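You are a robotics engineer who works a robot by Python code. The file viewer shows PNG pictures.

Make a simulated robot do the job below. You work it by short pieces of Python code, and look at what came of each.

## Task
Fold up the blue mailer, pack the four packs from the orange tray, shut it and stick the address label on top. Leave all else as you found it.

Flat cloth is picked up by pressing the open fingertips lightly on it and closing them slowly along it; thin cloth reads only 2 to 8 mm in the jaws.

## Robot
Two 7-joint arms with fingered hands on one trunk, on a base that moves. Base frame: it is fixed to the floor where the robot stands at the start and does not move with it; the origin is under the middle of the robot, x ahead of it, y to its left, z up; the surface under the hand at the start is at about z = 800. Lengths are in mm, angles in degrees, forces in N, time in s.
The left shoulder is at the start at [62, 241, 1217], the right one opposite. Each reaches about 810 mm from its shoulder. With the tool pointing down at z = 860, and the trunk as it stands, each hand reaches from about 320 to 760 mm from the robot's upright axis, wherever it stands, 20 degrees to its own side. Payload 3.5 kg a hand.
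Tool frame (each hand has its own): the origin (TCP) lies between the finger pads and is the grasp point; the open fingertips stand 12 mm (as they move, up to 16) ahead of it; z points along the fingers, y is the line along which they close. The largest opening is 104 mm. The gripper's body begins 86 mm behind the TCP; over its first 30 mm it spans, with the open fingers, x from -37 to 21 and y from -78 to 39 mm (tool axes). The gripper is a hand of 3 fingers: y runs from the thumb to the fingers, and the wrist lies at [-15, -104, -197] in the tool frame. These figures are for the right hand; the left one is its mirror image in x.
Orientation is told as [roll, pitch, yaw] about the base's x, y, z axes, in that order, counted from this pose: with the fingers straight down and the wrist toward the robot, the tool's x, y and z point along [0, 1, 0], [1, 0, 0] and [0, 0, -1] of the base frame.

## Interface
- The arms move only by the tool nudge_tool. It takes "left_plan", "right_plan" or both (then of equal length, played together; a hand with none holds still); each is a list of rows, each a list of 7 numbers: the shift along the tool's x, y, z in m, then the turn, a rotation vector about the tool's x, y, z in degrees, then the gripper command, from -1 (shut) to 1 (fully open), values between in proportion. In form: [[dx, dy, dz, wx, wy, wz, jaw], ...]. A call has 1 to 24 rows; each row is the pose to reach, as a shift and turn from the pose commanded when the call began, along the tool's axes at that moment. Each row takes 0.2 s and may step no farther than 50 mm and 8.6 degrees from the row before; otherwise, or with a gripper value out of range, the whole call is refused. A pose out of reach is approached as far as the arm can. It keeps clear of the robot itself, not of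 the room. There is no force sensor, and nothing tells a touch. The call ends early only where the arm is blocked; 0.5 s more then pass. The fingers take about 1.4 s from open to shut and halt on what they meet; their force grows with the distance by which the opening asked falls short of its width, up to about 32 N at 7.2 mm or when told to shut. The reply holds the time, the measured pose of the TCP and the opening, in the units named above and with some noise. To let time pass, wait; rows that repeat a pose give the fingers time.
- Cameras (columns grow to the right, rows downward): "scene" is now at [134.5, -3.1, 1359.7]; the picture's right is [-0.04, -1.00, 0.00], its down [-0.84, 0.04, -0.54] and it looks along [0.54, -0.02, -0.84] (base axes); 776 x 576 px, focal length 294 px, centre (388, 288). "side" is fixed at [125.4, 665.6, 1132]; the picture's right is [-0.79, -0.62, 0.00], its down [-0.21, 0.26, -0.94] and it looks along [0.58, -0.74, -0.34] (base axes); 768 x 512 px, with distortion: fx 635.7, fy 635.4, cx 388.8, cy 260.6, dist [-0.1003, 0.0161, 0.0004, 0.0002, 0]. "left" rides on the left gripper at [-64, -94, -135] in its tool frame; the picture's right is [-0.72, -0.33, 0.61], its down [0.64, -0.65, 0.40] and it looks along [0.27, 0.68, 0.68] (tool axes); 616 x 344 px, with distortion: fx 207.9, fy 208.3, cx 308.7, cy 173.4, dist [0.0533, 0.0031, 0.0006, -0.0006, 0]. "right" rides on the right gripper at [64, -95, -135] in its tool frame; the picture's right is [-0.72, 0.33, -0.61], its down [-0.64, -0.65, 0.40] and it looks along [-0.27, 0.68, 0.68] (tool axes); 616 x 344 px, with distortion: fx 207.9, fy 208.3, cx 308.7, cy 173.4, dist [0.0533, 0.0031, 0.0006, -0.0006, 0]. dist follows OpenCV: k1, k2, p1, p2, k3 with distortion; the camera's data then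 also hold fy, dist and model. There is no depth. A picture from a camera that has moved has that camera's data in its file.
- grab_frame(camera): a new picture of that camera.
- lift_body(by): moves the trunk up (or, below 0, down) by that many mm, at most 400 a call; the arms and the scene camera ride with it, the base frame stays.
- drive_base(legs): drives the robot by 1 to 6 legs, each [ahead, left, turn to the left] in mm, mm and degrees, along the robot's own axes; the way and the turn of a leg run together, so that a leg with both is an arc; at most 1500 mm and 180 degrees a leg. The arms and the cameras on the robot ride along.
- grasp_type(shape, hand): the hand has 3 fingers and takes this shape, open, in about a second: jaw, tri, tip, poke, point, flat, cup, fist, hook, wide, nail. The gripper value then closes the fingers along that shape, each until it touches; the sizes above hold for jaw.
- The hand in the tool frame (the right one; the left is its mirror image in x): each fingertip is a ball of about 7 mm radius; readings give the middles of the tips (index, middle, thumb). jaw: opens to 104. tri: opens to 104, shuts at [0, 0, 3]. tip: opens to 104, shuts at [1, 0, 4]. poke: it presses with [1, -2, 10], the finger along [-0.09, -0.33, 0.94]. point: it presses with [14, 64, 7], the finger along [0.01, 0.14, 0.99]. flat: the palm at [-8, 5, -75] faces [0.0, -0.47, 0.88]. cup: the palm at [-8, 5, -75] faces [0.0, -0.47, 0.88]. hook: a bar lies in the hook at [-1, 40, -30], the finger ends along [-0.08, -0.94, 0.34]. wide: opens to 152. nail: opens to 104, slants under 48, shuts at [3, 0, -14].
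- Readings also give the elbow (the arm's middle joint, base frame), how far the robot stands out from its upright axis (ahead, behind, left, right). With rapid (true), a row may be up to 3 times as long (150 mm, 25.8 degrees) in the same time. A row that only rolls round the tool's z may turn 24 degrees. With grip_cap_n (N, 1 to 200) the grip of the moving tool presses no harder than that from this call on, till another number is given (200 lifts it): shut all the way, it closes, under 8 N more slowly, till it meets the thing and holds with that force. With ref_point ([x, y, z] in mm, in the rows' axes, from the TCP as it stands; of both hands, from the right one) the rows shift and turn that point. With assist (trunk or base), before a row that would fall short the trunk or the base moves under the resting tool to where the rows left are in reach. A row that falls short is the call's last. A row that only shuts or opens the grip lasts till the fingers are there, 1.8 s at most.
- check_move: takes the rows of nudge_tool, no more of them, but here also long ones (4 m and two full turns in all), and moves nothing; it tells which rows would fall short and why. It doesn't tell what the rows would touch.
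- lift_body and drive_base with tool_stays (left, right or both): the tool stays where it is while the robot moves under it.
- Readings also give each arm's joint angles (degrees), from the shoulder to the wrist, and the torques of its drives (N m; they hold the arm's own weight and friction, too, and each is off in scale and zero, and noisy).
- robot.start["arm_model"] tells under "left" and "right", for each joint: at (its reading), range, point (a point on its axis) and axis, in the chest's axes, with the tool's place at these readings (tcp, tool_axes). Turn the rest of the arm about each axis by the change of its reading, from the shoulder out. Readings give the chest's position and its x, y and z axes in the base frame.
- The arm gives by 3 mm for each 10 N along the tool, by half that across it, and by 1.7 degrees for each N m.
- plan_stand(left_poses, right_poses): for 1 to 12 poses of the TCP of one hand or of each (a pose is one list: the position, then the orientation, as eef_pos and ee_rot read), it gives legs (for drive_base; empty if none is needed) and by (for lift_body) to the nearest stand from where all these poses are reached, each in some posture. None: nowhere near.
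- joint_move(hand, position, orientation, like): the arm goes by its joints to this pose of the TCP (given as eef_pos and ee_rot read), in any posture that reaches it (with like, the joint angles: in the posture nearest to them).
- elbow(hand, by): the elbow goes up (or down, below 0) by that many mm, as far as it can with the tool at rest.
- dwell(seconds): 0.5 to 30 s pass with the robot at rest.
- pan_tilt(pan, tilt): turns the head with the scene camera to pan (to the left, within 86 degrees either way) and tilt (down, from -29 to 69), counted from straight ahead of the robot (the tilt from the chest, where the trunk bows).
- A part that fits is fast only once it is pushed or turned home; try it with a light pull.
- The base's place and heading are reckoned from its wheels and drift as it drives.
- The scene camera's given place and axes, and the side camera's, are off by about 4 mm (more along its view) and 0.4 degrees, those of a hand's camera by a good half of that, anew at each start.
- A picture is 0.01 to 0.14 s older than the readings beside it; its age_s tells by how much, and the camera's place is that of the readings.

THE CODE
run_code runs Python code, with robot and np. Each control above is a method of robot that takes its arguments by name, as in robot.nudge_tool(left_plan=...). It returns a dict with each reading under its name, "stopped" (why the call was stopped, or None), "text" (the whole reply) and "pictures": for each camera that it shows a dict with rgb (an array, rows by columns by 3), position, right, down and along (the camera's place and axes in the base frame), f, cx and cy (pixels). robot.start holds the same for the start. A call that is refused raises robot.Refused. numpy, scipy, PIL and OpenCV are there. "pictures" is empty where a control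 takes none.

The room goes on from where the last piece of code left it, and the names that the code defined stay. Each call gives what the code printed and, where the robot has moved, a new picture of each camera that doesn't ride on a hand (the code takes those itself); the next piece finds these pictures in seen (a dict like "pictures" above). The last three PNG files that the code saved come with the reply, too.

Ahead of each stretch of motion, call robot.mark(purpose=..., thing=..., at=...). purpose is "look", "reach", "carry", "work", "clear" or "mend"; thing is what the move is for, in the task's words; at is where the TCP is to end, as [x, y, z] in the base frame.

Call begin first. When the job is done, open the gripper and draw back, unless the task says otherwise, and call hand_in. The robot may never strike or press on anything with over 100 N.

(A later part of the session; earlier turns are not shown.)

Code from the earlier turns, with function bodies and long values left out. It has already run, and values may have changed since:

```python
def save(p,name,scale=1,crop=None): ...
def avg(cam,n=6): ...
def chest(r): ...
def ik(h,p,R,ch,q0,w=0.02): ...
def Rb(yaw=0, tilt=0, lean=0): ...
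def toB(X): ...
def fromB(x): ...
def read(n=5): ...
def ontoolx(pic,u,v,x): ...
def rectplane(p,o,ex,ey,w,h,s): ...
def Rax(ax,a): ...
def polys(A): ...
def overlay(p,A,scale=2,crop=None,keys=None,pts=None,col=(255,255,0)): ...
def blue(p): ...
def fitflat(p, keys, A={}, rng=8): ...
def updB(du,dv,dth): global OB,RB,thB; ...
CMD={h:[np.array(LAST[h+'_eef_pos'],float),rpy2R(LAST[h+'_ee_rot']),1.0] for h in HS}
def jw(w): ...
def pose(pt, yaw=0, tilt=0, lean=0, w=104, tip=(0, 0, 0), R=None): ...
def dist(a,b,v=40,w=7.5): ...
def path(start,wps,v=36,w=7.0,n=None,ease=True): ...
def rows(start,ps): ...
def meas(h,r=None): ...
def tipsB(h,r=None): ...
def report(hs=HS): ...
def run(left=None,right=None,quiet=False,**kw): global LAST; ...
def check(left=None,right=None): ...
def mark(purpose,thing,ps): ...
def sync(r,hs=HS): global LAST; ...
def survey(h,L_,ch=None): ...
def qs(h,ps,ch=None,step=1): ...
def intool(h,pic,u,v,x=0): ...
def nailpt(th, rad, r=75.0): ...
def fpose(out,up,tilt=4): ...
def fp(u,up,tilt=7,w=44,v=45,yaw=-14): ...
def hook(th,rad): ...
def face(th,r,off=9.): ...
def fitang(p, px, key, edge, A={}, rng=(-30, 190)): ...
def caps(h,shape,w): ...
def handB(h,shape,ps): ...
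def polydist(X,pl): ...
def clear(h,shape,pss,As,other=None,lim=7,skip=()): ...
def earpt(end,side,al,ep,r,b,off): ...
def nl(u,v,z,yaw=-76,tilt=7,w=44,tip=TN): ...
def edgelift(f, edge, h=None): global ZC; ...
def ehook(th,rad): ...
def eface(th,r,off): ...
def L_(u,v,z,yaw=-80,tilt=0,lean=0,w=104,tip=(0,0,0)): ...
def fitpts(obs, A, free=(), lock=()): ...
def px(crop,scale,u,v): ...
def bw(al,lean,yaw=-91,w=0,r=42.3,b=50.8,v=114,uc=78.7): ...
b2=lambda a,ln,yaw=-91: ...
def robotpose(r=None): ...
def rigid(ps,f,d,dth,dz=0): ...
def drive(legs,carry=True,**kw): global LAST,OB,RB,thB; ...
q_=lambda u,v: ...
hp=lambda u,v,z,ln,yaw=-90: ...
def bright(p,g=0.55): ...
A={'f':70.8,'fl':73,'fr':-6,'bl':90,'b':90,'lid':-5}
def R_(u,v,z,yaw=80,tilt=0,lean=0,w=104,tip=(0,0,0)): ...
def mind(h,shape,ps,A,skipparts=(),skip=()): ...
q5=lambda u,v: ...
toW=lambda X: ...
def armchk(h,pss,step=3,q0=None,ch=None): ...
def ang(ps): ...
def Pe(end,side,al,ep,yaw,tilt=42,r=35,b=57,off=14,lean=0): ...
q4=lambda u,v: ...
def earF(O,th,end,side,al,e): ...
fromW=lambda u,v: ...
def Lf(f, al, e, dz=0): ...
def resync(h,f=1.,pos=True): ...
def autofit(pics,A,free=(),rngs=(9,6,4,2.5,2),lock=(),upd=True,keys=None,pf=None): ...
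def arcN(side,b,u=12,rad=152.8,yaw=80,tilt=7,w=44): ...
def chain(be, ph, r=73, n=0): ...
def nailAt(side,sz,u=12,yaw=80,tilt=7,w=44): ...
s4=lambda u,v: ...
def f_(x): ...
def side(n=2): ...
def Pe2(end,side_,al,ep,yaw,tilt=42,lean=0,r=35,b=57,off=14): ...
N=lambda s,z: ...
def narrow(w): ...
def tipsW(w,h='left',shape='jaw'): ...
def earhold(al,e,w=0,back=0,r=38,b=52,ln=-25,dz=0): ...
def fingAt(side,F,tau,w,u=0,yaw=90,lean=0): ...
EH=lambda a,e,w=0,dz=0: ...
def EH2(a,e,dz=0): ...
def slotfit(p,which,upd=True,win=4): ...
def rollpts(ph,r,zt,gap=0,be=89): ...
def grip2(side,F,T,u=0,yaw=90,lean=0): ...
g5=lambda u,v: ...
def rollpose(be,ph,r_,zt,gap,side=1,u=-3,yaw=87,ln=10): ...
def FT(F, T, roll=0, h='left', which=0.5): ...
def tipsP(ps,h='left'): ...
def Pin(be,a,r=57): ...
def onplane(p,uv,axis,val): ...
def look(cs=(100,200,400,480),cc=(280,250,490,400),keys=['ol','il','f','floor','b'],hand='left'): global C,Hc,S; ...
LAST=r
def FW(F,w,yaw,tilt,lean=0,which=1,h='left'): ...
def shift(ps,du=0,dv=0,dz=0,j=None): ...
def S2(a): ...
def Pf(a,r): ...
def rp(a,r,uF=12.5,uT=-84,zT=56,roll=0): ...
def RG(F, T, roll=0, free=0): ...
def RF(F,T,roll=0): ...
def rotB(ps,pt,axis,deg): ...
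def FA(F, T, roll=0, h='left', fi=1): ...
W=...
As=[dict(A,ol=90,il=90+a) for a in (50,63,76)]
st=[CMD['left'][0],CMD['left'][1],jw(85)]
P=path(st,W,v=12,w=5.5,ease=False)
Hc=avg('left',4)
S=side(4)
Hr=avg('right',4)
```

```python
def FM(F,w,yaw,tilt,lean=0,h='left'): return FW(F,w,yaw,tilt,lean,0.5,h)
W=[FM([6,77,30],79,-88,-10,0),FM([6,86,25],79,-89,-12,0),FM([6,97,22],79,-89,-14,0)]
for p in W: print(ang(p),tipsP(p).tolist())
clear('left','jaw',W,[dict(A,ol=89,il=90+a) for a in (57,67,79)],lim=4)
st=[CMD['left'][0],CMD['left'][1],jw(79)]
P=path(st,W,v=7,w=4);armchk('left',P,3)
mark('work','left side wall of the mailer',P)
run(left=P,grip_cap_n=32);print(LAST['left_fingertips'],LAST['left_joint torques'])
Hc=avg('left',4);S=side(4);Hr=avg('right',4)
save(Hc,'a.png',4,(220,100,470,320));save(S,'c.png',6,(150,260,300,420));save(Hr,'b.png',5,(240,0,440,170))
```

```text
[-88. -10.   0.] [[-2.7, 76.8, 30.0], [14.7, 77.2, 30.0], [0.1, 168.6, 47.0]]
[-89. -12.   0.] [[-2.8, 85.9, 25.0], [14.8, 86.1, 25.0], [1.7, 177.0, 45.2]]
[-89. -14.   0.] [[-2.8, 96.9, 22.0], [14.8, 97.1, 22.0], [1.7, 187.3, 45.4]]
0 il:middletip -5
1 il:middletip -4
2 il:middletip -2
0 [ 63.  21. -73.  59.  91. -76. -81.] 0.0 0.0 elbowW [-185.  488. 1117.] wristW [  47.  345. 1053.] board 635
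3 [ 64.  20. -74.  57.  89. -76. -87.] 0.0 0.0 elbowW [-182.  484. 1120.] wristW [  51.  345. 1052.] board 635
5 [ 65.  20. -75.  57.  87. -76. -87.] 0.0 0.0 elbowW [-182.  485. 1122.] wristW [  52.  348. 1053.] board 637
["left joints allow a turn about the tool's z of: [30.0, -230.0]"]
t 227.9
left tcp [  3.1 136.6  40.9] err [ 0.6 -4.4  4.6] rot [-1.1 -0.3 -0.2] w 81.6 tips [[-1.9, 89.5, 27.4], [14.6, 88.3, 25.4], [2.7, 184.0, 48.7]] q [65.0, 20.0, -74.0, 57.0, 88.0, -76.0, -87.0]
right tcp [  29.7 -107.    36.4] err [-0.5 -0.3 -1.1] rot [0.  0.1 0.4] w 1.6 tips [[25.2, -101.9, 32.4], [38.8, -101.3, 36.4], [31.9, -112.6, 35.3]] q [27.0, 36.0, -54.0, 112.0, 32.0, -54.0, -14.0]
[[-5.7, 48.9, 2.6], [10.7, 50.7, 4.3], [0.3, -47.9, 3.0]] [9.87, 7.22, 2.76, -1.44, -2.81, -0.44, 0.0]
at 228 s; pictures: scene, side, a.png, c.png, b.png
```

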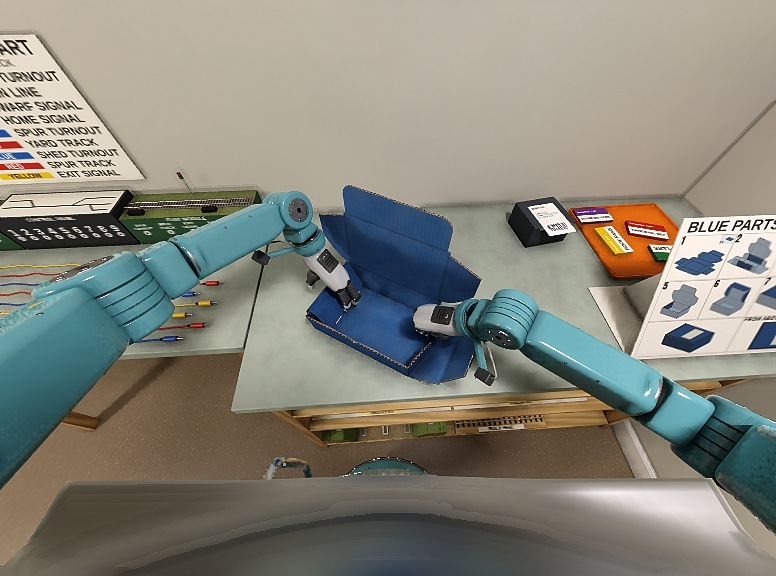

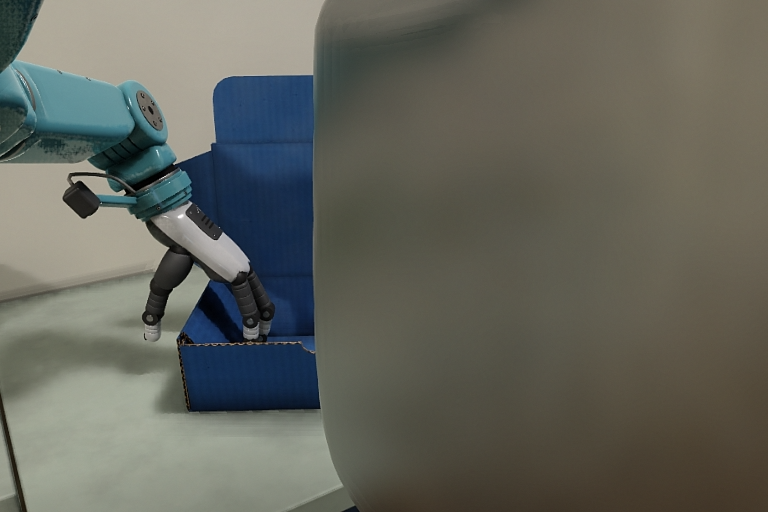

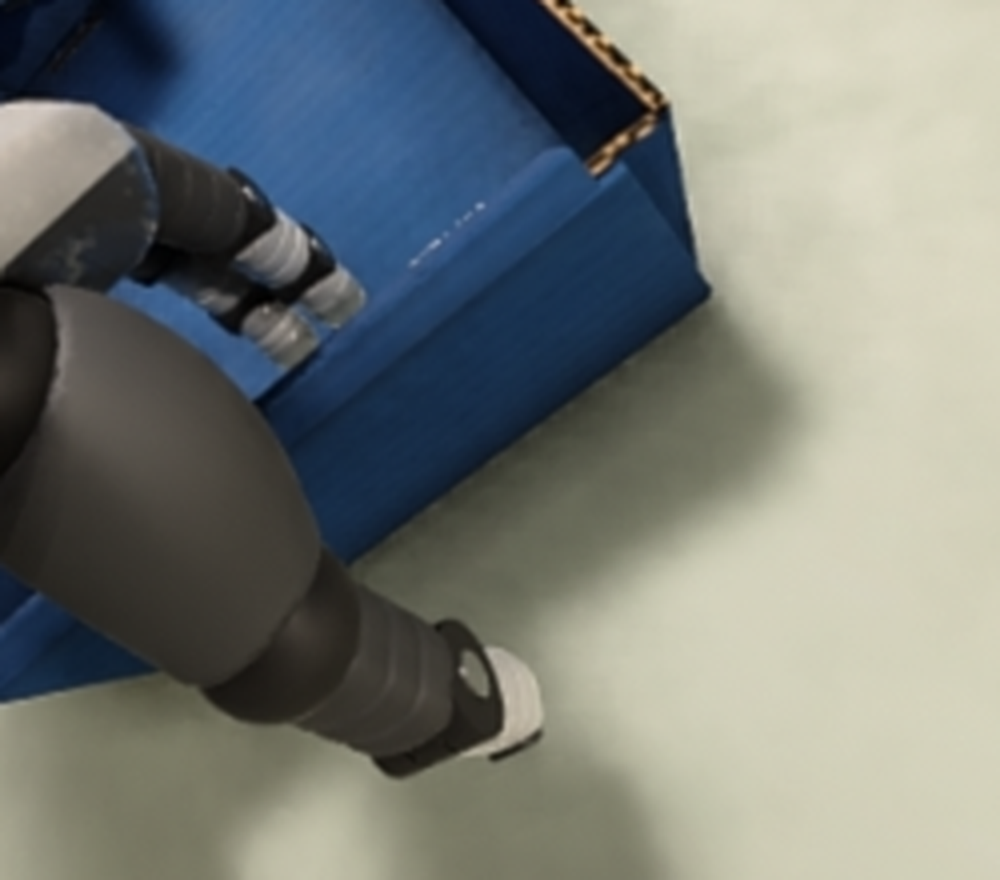

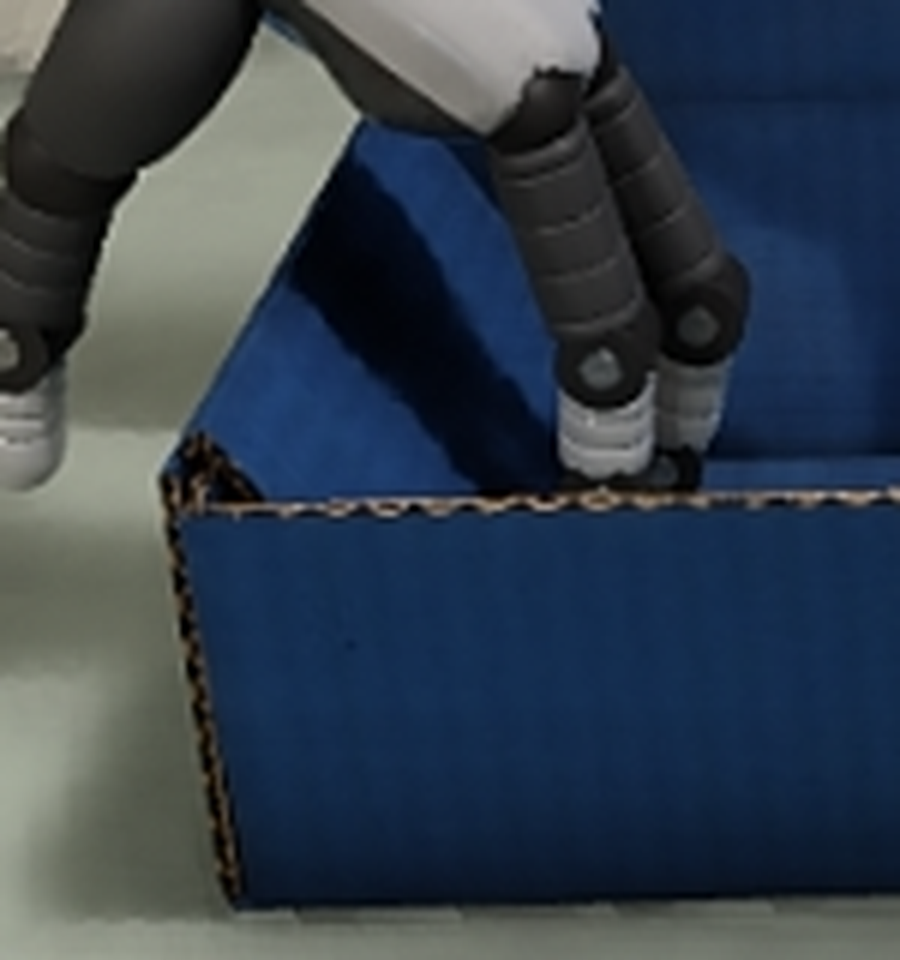

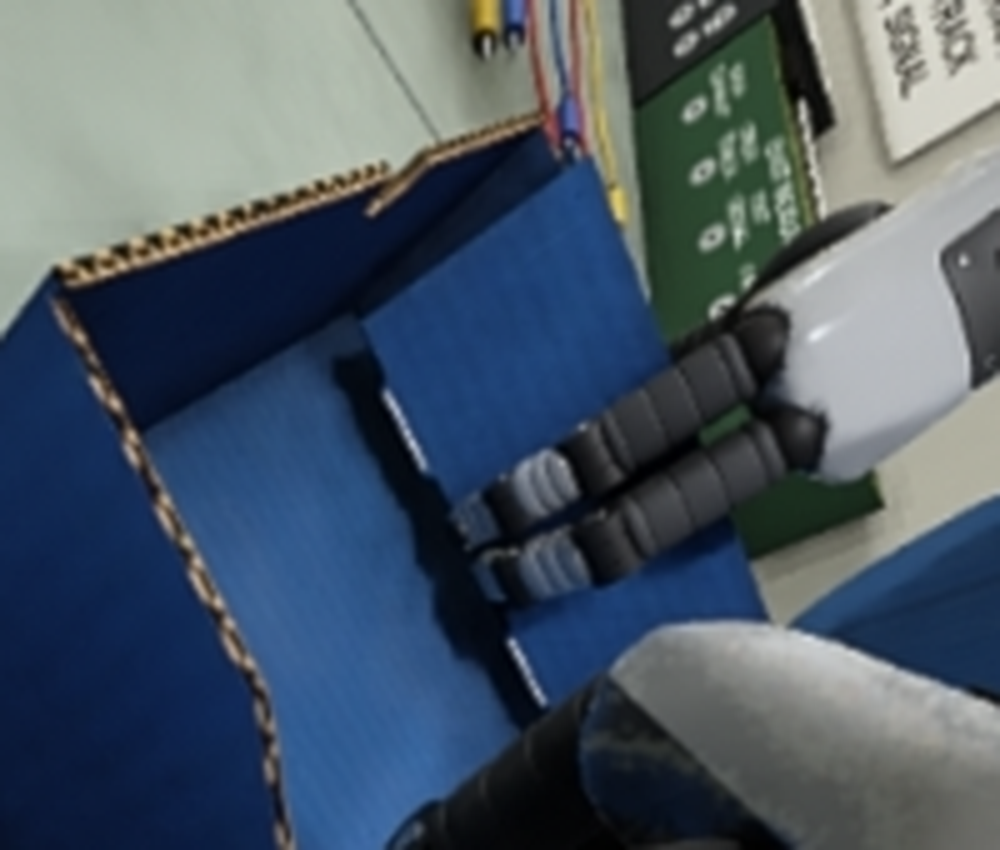

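```python
C=avg('scene',8)
updB(0,13,0);A.update(ol=90,il=145,b=88,f=82.5,fr=80,br=88)
autofit(C,A,free=['b','or'],keys=['lid','dr','dl','tuck','or','ol','floor'],upd=False)
save(overlay(S,A,6,(150,260,300,420),keys=['ol','il','f','floor','b']),'a.png');save(overlay(C,A,5,(280,240,500,400),keys=['ol','il','f','floor','b','dr','lid']),'b.png');save(overlay(Hr,A,2,keys=['f','floor','br','b','il']),'c.png')
report()
```

```text
B [550.1 244.8   0. ] -48.4
auto [ 3.4  2.  -0.3] {'b': 88.5, 'or': 38.7} n 165 med 0.2
left tcp [  3.1 123.6  40.9] err [ 0.6 -4.4  4.6] rot [-1.1 -0.3 -0.2] w 81.6 tips [[-1.9, 76.5, 27.4], [14.6, 75.3, 25.4], [2.7, 171.0, 48.7]] q [65.0, 20.0, -74.0, 57.0, 88.0, -76.0, -87.0]
right tcp [  29.7 -120.    36.4] err [-0.5 -0.3 -1.1] rot [0.  0.1 0.4] w 1.6 tips [[25.2, -114.9, 32.4], [38.8, -114.3, 36.4], [31.9, -125.6, 35.3]] q [27.0, 36.0, -54.0, 112.0, 32.0, -54.0, -14.0]
at 228 s; pictures: a.png, b.png, c.png
```

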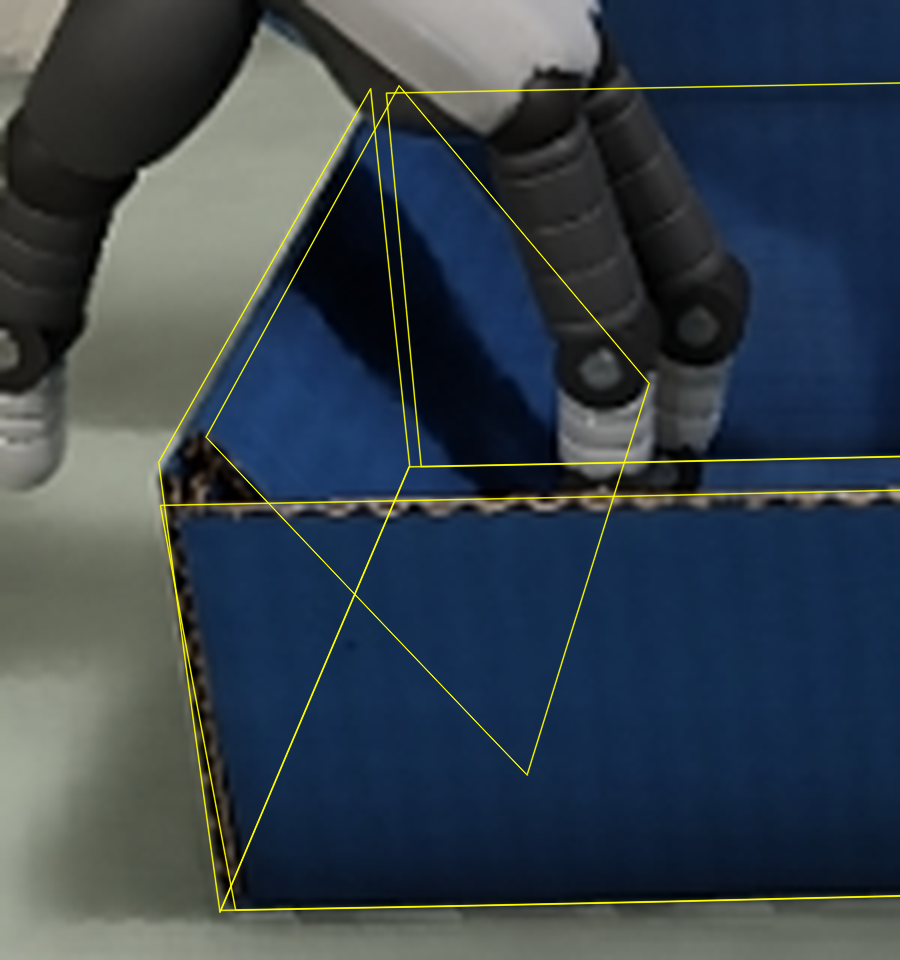

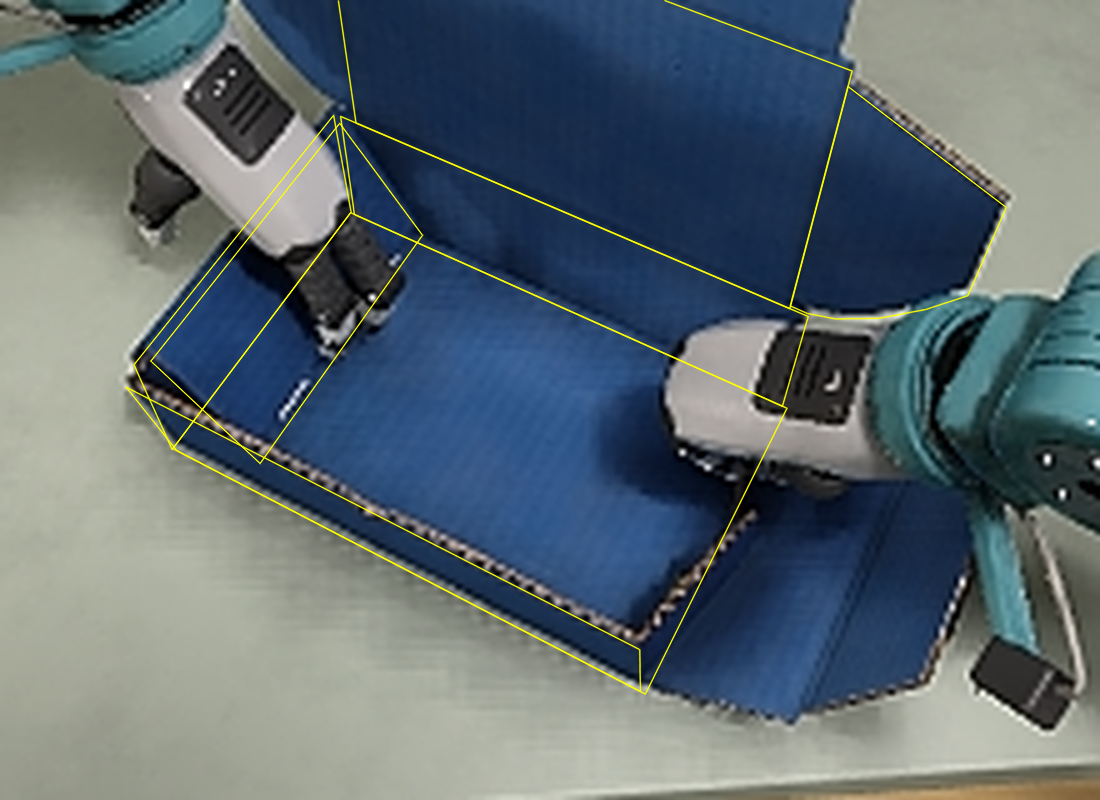

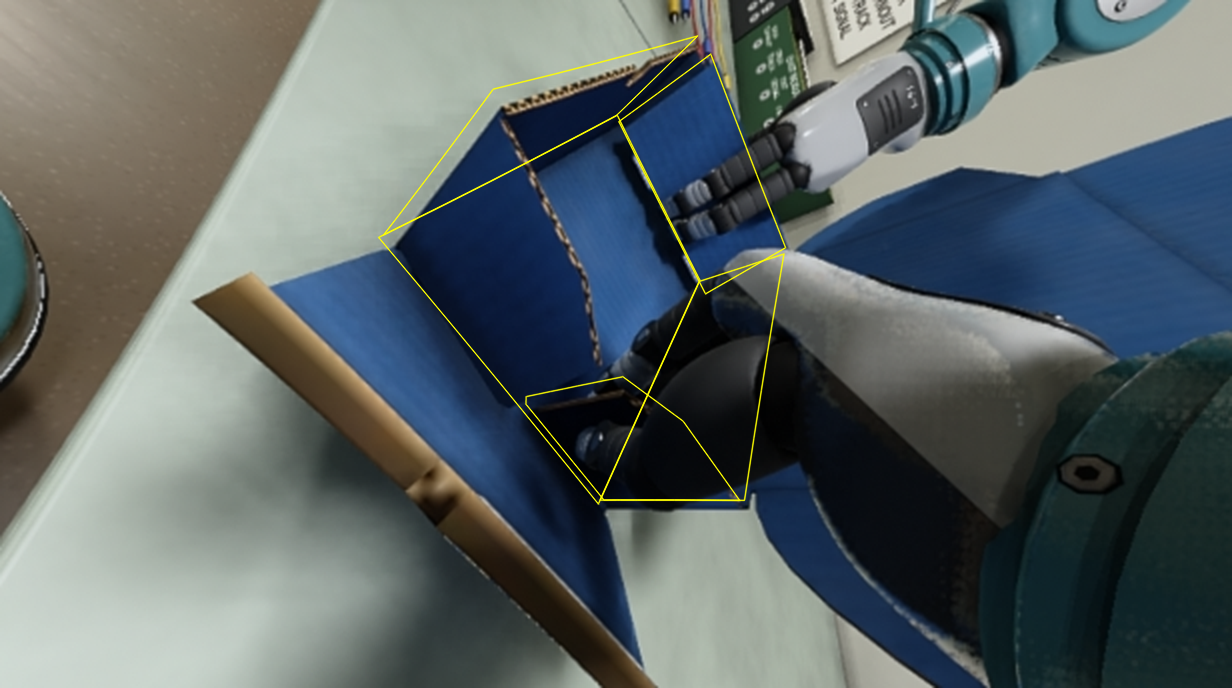

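```python
updB(1.5,0.5,0)
wv=96;JW=jw(wv);i_,m_,t_=tipsW(wv,'left');D=np.linalg.norm(m_-t_)
W=[RG([11,75,33],[-15,180,62],free=1),RG([6,76,36],[-50,160,82],free=1),RG([2,76.5,37],[-85,122,90],free=0),RG([0,76.5,37],[-97,98,82],free=0),RG([3,76.5,37],[-102,92,62],free=0)]
for p in W: print(ang(p),tipsP(p).tolist())
st=[CMD['left'][0],CMD['left'][1],jw(84)]
P=path(st,W,v=22,w=7);A.update(f=84.5,il=143,ol=89)
clear('left','jaw',P,A,lim=5,skip=('il',),other=('right','jaw',CMD['right']));armchk('left',P,3);check(left=P)
for uT in (-90,-88,-86):
    p=RF([0,76.5,37],[uT,92,60]);print(uT,ang(p),tipsP(p).tolist());clear('left','jaw',[p],dict(A,f=89),lim=8)
```

```text
B [551.5 244.    0. ] -48.4
[-82.  -14.4  -1.6] [[-6.3, 72.7, 34.0], [11.0, 75.0, 33.0], [-15.0, 178.3, 62.0]]
[-62.6 -23.8  -2.7] [[-9.4, 67.9, 37.3], [6.0, 76.0, 36.0], [-50.0, 159.3, 82.0]]
[-34.8 -27.8  -3.2] [[-7.7, 62.0, 38.4], [2.0, 76.5, 37.0], [-83.5, 122.0, 90.0]]
[-18.8 -23.2  -2.6] [[-5.5, 59.9, 38.3], [-0.0, 76.5, 37.0], [-98.5, 98.0, 82.0]]
[-14.4 -12.3  -1.3] [[-1.6, 59.6, 37.9], [3.0, 76.5, 37.0], [-103.4, 92.0, 62.0]]
8 ol:thumbtip 4
9 f:thumbtip 5
13 f:thumb 3
0 [ 65.  21. -74.  60.  87. -76. -82.] 0.0 0.0 elbowW [-184.  492. 1123.] wristW [  48.  349. 1060.] board 638
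3 [ 65.  26. -76.  74.  78. -75. -51.] 0.0 0.0 elbowW [-190.  515. 1127.] wristW [  17.  333. 1080.] board 622
6 [ 64.  27. -77.  81.  71. -75. -25.] 0.0 0.0 elbowW [-193.  520. 1126.] wristW [  -4.  318. 1087.] board 607
9 [ 62.  29. -76.  88.  65. -76.  -1.] 0.0 0.0 elbowW [-202.  529. 1119.] wristW [ -26.  314. 1088.] board 604
12 [ 55.  36. -73. 100.  52. -66.  18.] 0.0 0.0 elbowW [-236.  564. 1102.] wristW [ -75.  337. 1073.] board 631
13 [ 53.  38. -72. 102.  49. -63.  20.] 0.0 0.0 elbowW [-245.  571. 1098.] wristW [ -85.  343. 1067.] board 638
left 14 ['every row is in reach']
-90 [-14.4 -11.3  -1.2] [[12.3, 59.6, 37.8], [16.9, 76.5, 37.0], [-90.0, 92.0, 60.0]]
0 f:thumb -4, il:middletip -4
-88 [-14.4 -11.3  -1.2] [[14.3, 59.6, 37.8], [18.9, 76.5, 37.0], [-88.0, 92.0, 60.0]]
0 f:thumb -6, il:middletip -4
-86 [-14.4 -11.3  -1.2] [[16.3, 59.6, 37.8], [20.9, 76.5, 37.0], [-86.0, 92.0, 60.0]]
0 f:thumb -7, il:middletip -4
at 228 s; pictures: scene, side
```

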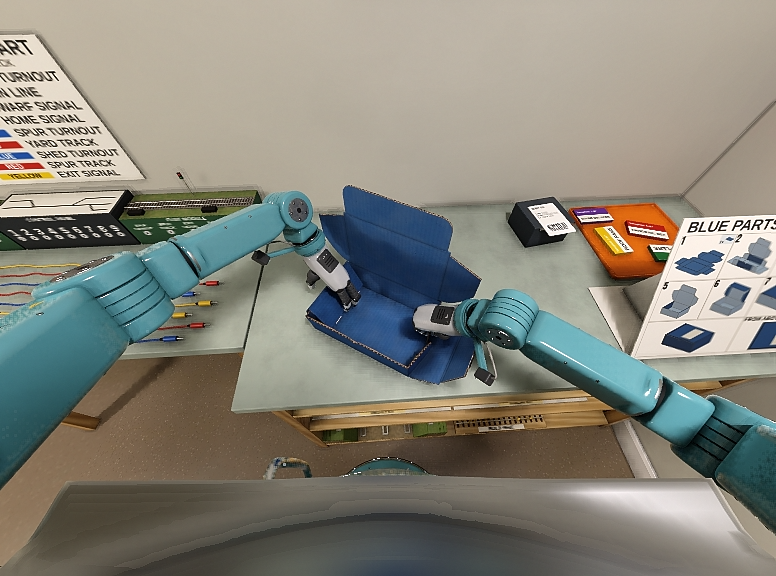

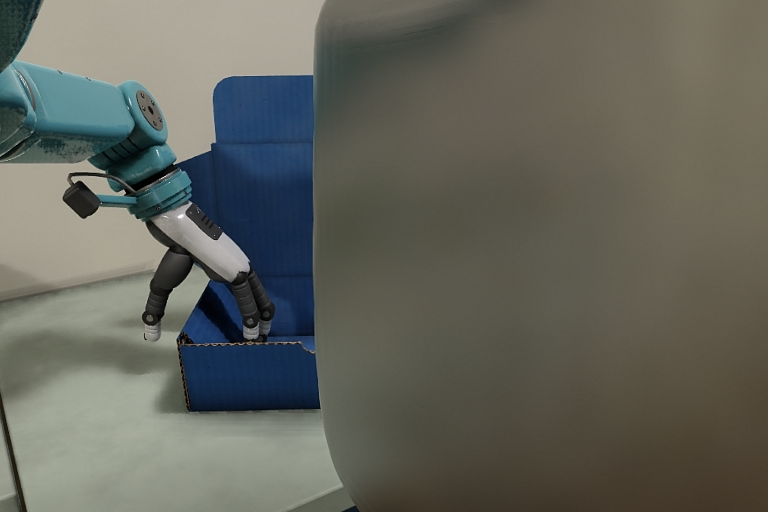

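```python
W=[RG([11,75,33],[-15,180,62],free=1),RG([6,76,36],[-50,160,84],free=1),RG([1,76.5,37],[-85,122,95],free=0),RG([-1,76.5,37],[-97,98,85],free=0),RG([2,76.5,37],[-102,92,66],free=0)]
P=path(st,W,v=22,w=7)
resync('right',1.0)
pr=shift(rotB(CMD['right'],(76,0,1.5),[0,1,0],-2.5),0,0,-6)
PR=[CMD['right']]*2+path(CMD['right'],[pr],n=4)
mark('mend','front wall of the mailer',P)
run(left=P,right=PR,grip_cap_n=200)
p=RF([0,76.5,37],[-88.5,92,64]);P=path(CMD['left'],[p],v=6)
mark('work','front wall of the mailer',P)
run(left=P,grip_cap_n=10);print(LAST['left_fingertips'],LAST['left_joint torques'])
A.update(f=89,b=90.5)
look(cs=(140,240,330,440),cc=(280,240,500,400))
```

```text
["left joints allow a turn about the tool's z of: [110.0, -170.0]", "right joints allow a turn about the tool's z of: [70.0, -220.0]"]
t 231.3
left tcp [-52.2  78.3  56.5] err [-1.1 -0.2  2.2] rot [-0.1 -0.1 -0.4] w 96.2 tips [[-7.9, 59.7, 39.1], [0.5, 75.3, 38.6], [-105.7, 92.7, 67.9]] q [57.0, 38.0, -77.0, 101.0, 53.0, -63.0, 21.0]
right tcp [  26.3 -119.6   34.2] err [-0.4  0.9  5.9] rot [ 0.3 -0.2 -0.3] w 1.1 tips [[20.2, -116.4, 30.8], [37.7, -113.9, 35.2], [27.7, -126.6, 33.6]] q [26.0, 35.0, -54.0, 112.0, 27.0, -54.0, -13.0]
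["left joints allow a turn about the tool's z of: [100.0, -160.0]"]
t 232.6
left tcp [-36.2  79.2  55. ] err [-0.2  0.7  1.7] rot [-0.1 -0.2 -0.4] w 95.8 tips [[8.4, 60.5, 38.5], [18.2, 75.6, 38.0], [-90.7, 93.3, 66.7]] q [58.0, 36.0, -77.0, 98.0, 53.0, -62.0, 20.0]
right tcp [  26.2 -119.5   34.2] err [-0.5  0.9  5.9] rot [ 0.3 -0.2 -0.3] w 1.1 tips [[20.1, -116.3, 30.8], [37.6, -113.8, 35.2], [28.3, -126.5, 34.2]] q [25.0, 35.0, -54.0, 112.0, 27.0, -54.0, -13.0]
[[-6.5, 50.4, 5.3], [10.6, 55.9, 4.1], [-0.4, -57.5, 1.5]] [9.03, 2.31, 6.78, 2.94, -0.53, 0.58, 0.07]
at 233 s; pictures: scene, side, a.png, b.png, c.png
```

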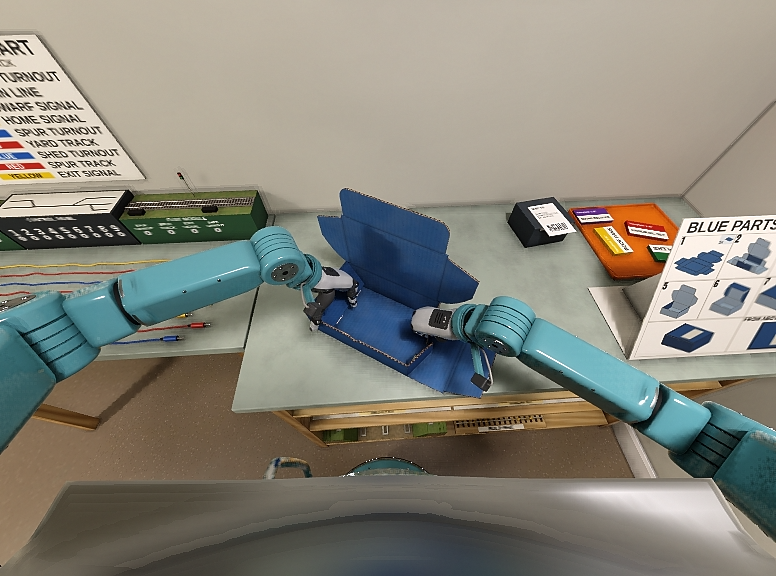

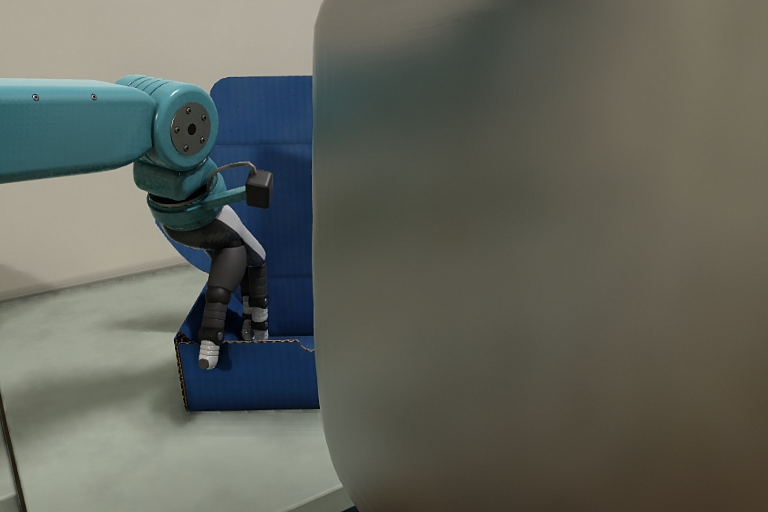

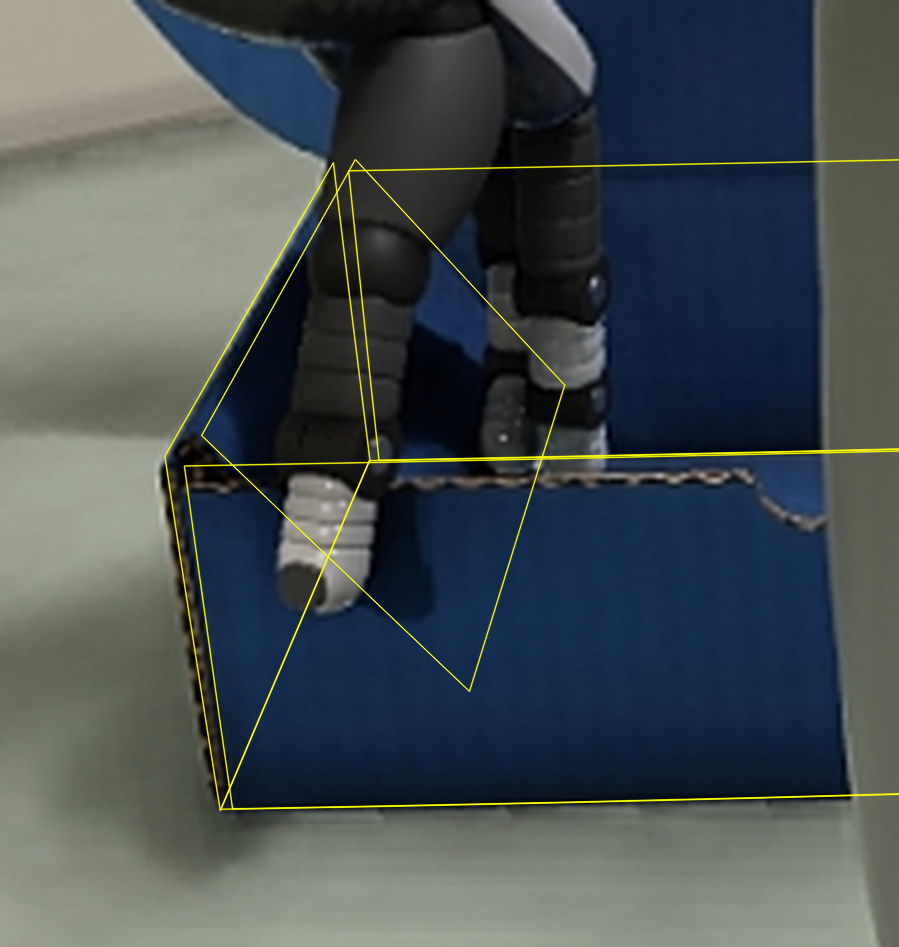

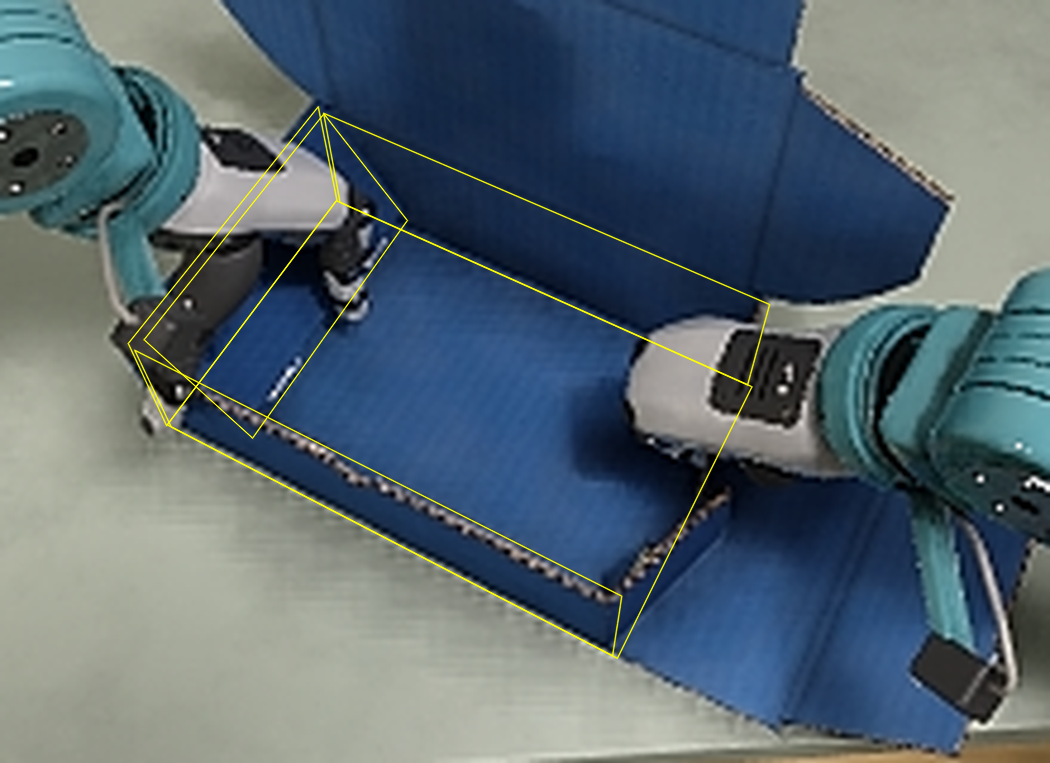

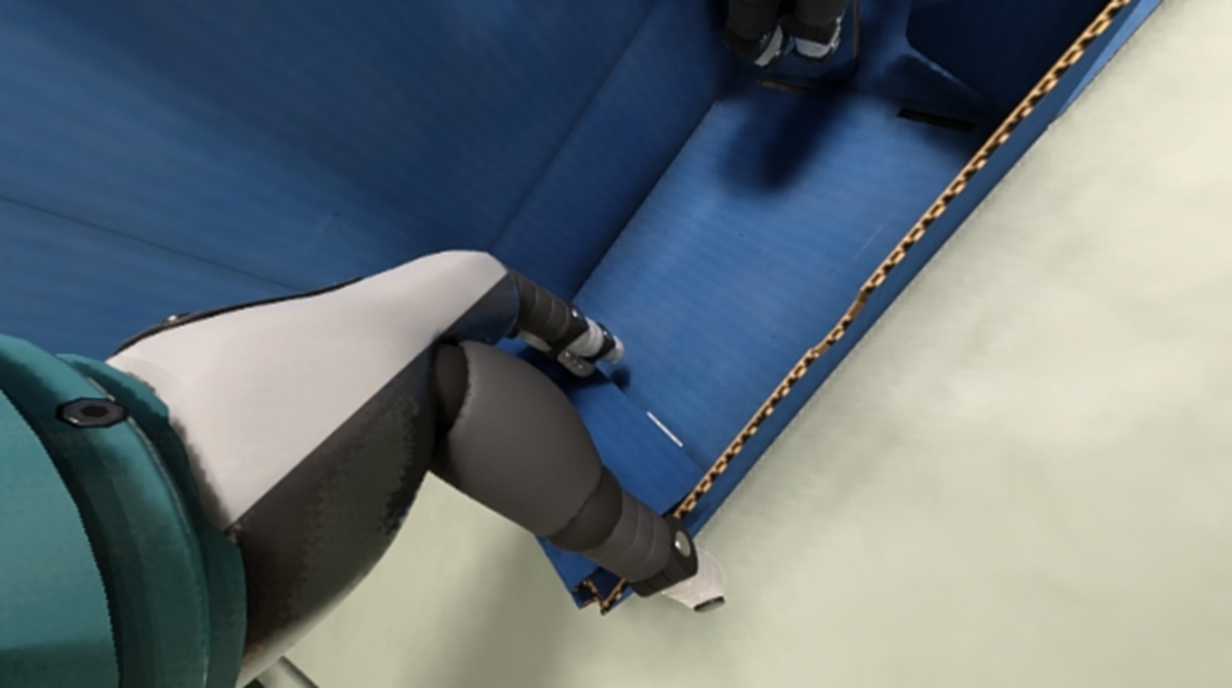

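```python
W=[RF([0,77,36],[-85.5,92,63],1),RF([0,83,30.5],[-85.5,93,60],3),RF([0,90,27],[-85.5,95,58],5)]
for p in W: print(ang(p),tipsP(p).tolist())
clear('left','jaw',W,[dict(A,il=90+a) for a in (55,64,71)],lim=5)
P=path(CMD['left'],W,v=5,w=3)
mark('work','left side wall of the mailer',P)
run(left=P);print(LAST['left_fingertips'],LAST['left_joint torques'])
Hc=avg('left',4);S=side(4);Hr=avg('right',4)
save(Hc,'a.png',4,(220,100,470,344));save(S,'c.png',6,(150,260,300,420));save(Hr,'b.png',5,(240,0,440,170))
```

```text
[-14.2 -13.5  -0.5] [[15.9, 60.1, 36.6], [20.5, 77.0, 36.0], [-85.5, 92.0, 63.0]]
[-11.6 -15.    1.4] [[16.5, 65.9, 30.6], [20.4, 83.0, 30.5], [-85.5, 93.0, 60.0]]
[ -9.  -16.    3.3] [[17.1, 72.8, 26.6], [20.3, 90.0, 27.0], [-85.5, 95.0, 58.0]]
0 f:thumbtip -6, il:middletip -3
1 f:thumb -8, il:middletip -2
2 f:thumb -10, il:middletip -2
["left joints allow a turn about the tool's z of: [90.0, -140.0]"]
t 234.0
left tcp [-31.8  86.6  49.9] err [0.7 0.1 5.1] rot [-0.1  0.1 -0.5] w 96.4 tips [[13.4, 72.7, 30.5], [21.1, 89.1, 31.2], [-84.0, 94.7, 61.8]] q [58.0, 33.0, -78.0, 96.0, 47.0, -67.0, 26.0]
right tcp [  26.2 -119.7   34. ] err [-0.5  0.8  5.7] rot [ 0.4 -0.3 -0.4] w 1.3 tips [[20.2, -116.4, 30.6], [37.4, -114.0, 33.8], [28.3, -126.6, 33.9]] q [25.0, 35.0, -54.0, 112.0, 27.0, -54.0, -13.0]
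[[-6.5, 50.4, 5.3], [11.0, 54.9, 4.2], [-0.8, -54.1, 3.2]] [7.54, 3.67, 4.72, 0.34, -1.34, 0.18, 0.0]
at 234 s; pictures: scene, side, a.png, c.png, b.png
```

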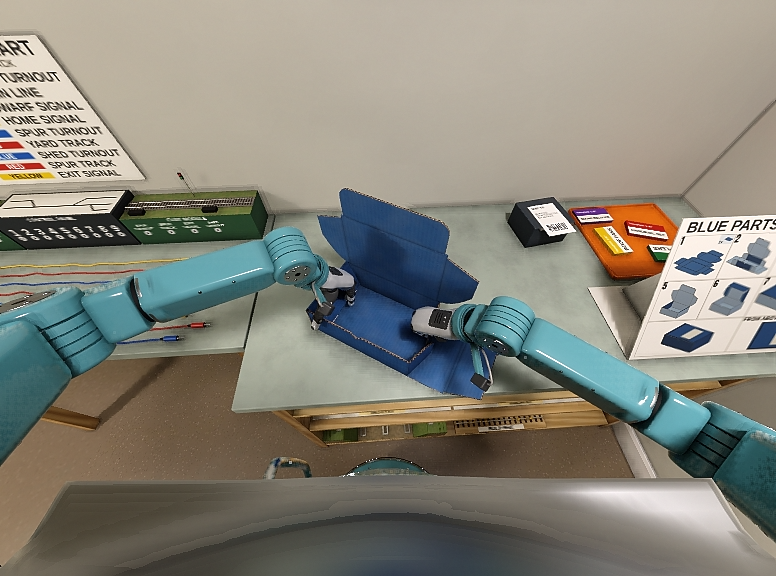

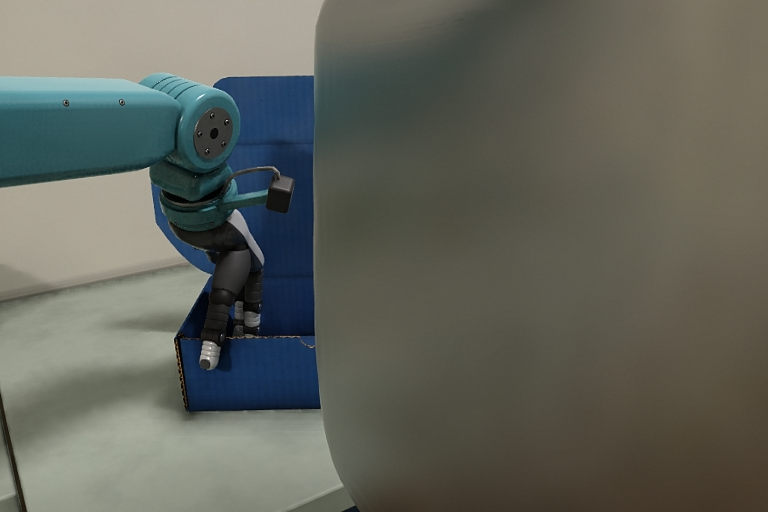

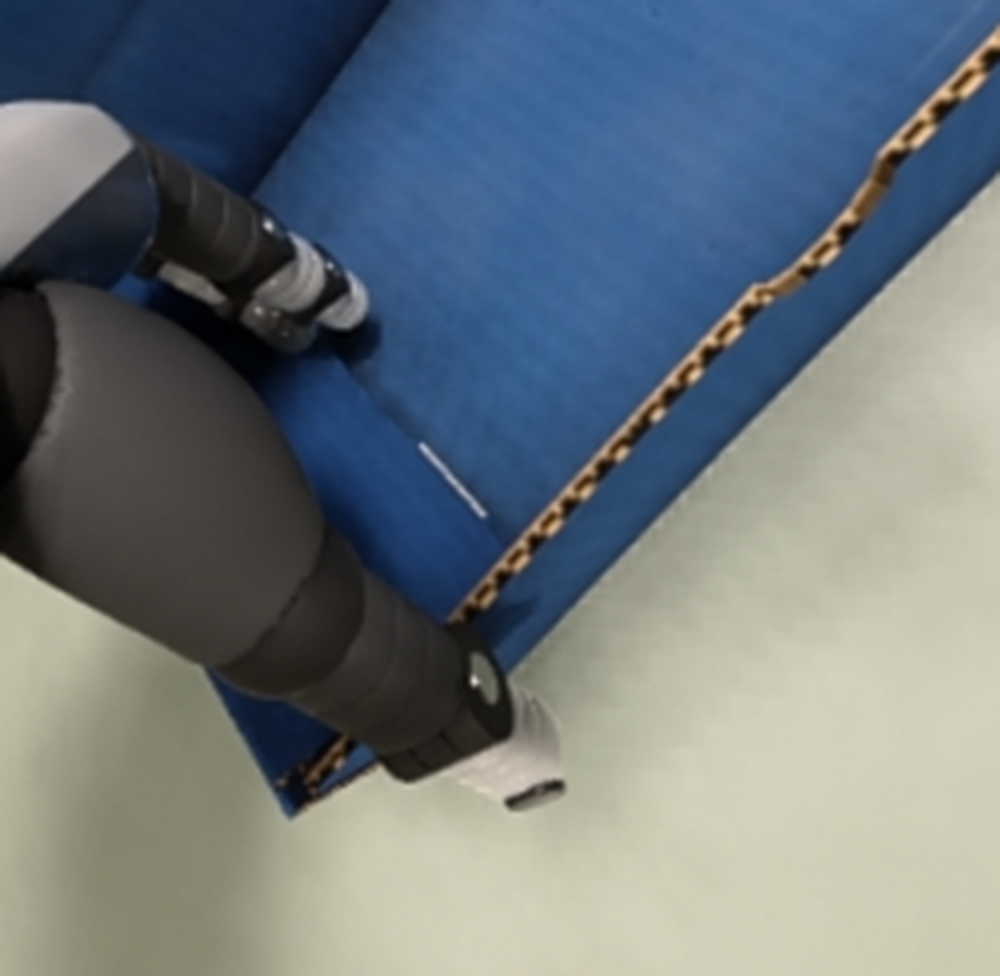

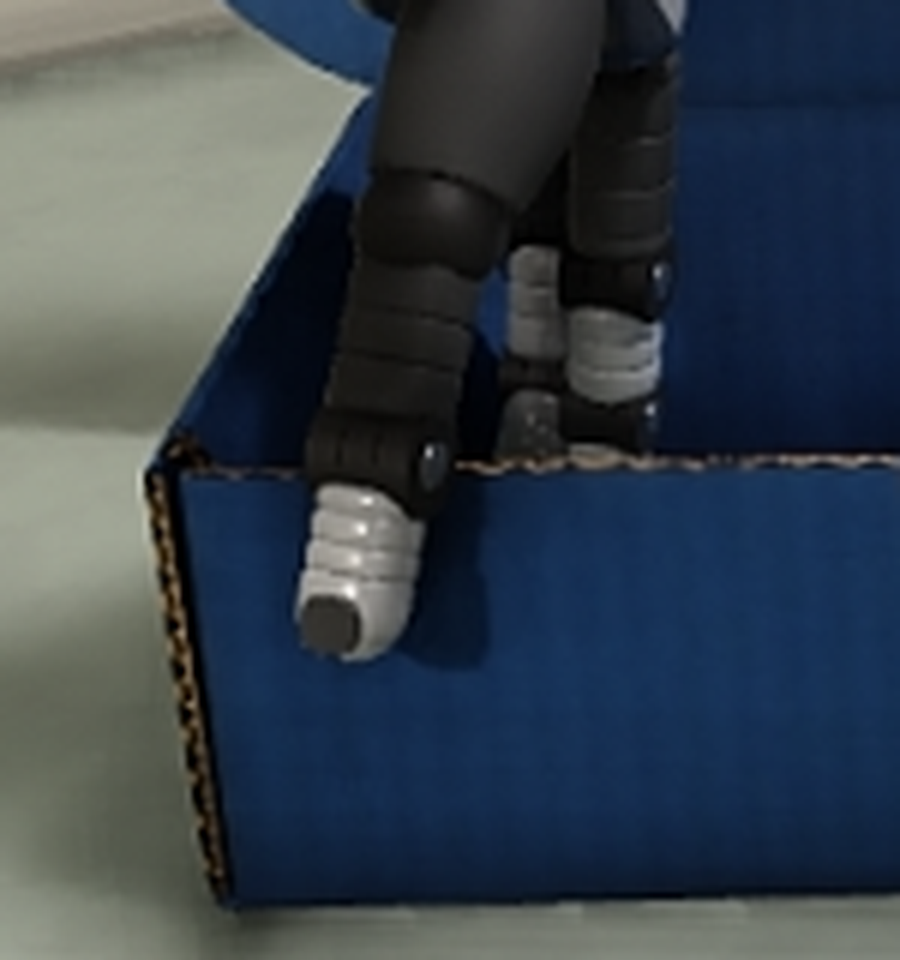

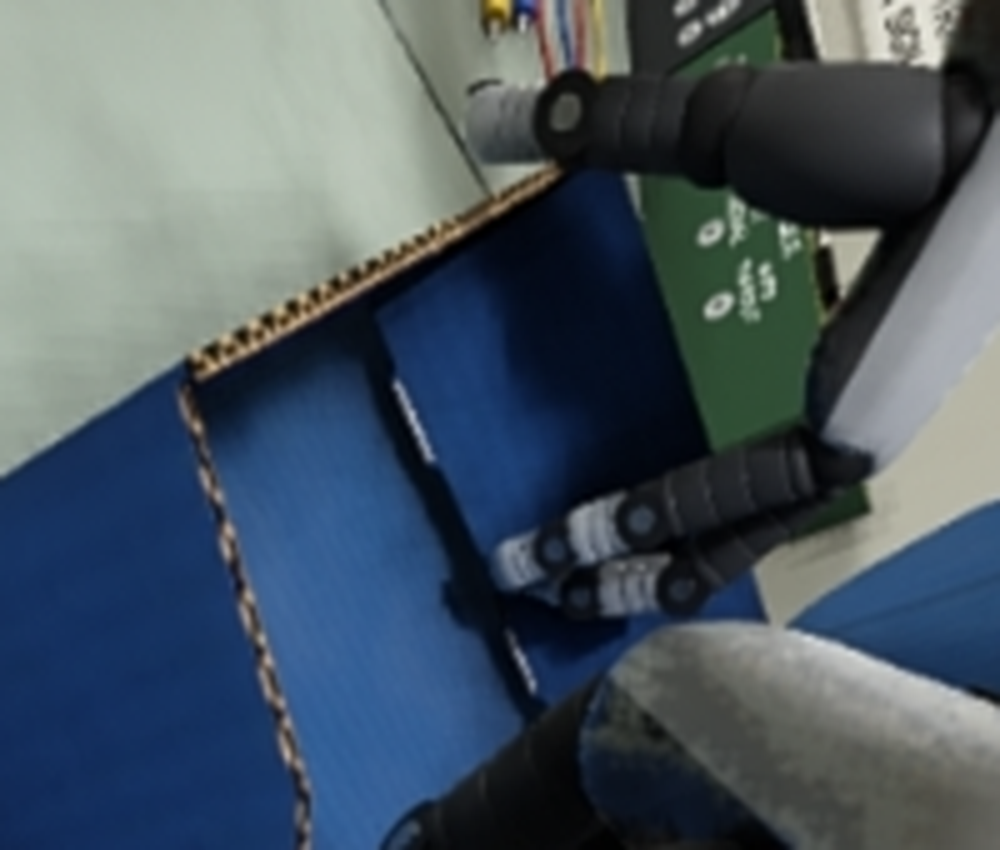

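```python
W=[RF([0,96,26],[-86.5,97,59],7),RF([0,102,25],[-87,99,59],9)]
for p in W: print(ang(p),tipsP(p).tolist())
P=path(CMD['left'],W,v=4,w=3)
mark('work','left side wall of the mailer',P)
r=run(left=P);print(LAST['left_fingertips'],LAST['left_joint torques'])
Hc=avg('left',4);S=side(4);Hr=avg('right',4)
save(Hc,'a.png',4,(220,100,470,344));save(S,'c.png',6,(150,260,300,420));save(Hr,'b.png',5,(240,0,440,170))
```

```text
[ -6.9 -17.3   5.1] [[16.0, 78.7, 25.0], [18.8, 96.0, 26.0], [-86.5, 97.0, 59.0]]
[ -4.7 -18.1   7. ] [[15.6, 84.7, 23.5], [18.0, 102.0, 25.0], [-87.0, 99.0, 59.0]]
["left joints allow a turn about the tool's z of: [90.0, -130.0]"]
t 235.3
left tcp [-35.2  92.5  47.4] err [-1.1 -1.9  3.5] rot [-0.4  0.1 -0.2] w 95.8 tips [[13.9, 82.5, 25.7], [18.7, 97.8, 27.0], [-90.6, 95.5, 63.3]] q [59.0, 31.0, -78.0, 96.0, 44.0, -72.0, 30.0]
right tcp [  26.6 -119.8   34.1] err [-0.1  0.6  5.8] rot [ 0.4 -0.2 -0.5] w 1.7 tips [[20.5, -116.6, 30.7], [35.7, -114.0, 33.6], [28.7, -126.8, 34.0]] q [25.0, 35.0, -54.0, 112.0, 27.0, -54.0, -12.0]
[[-6.3, 54.1, 4.5], [9.5, 56.9, 4.0], [-2.1, -57.6, 1.9]] [8.32, 3.95, 5.37, 0.28, -1.54, 0.17, 0.0]
at 235 s; pictures: scene, side, a.png, c.png, b.png
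```

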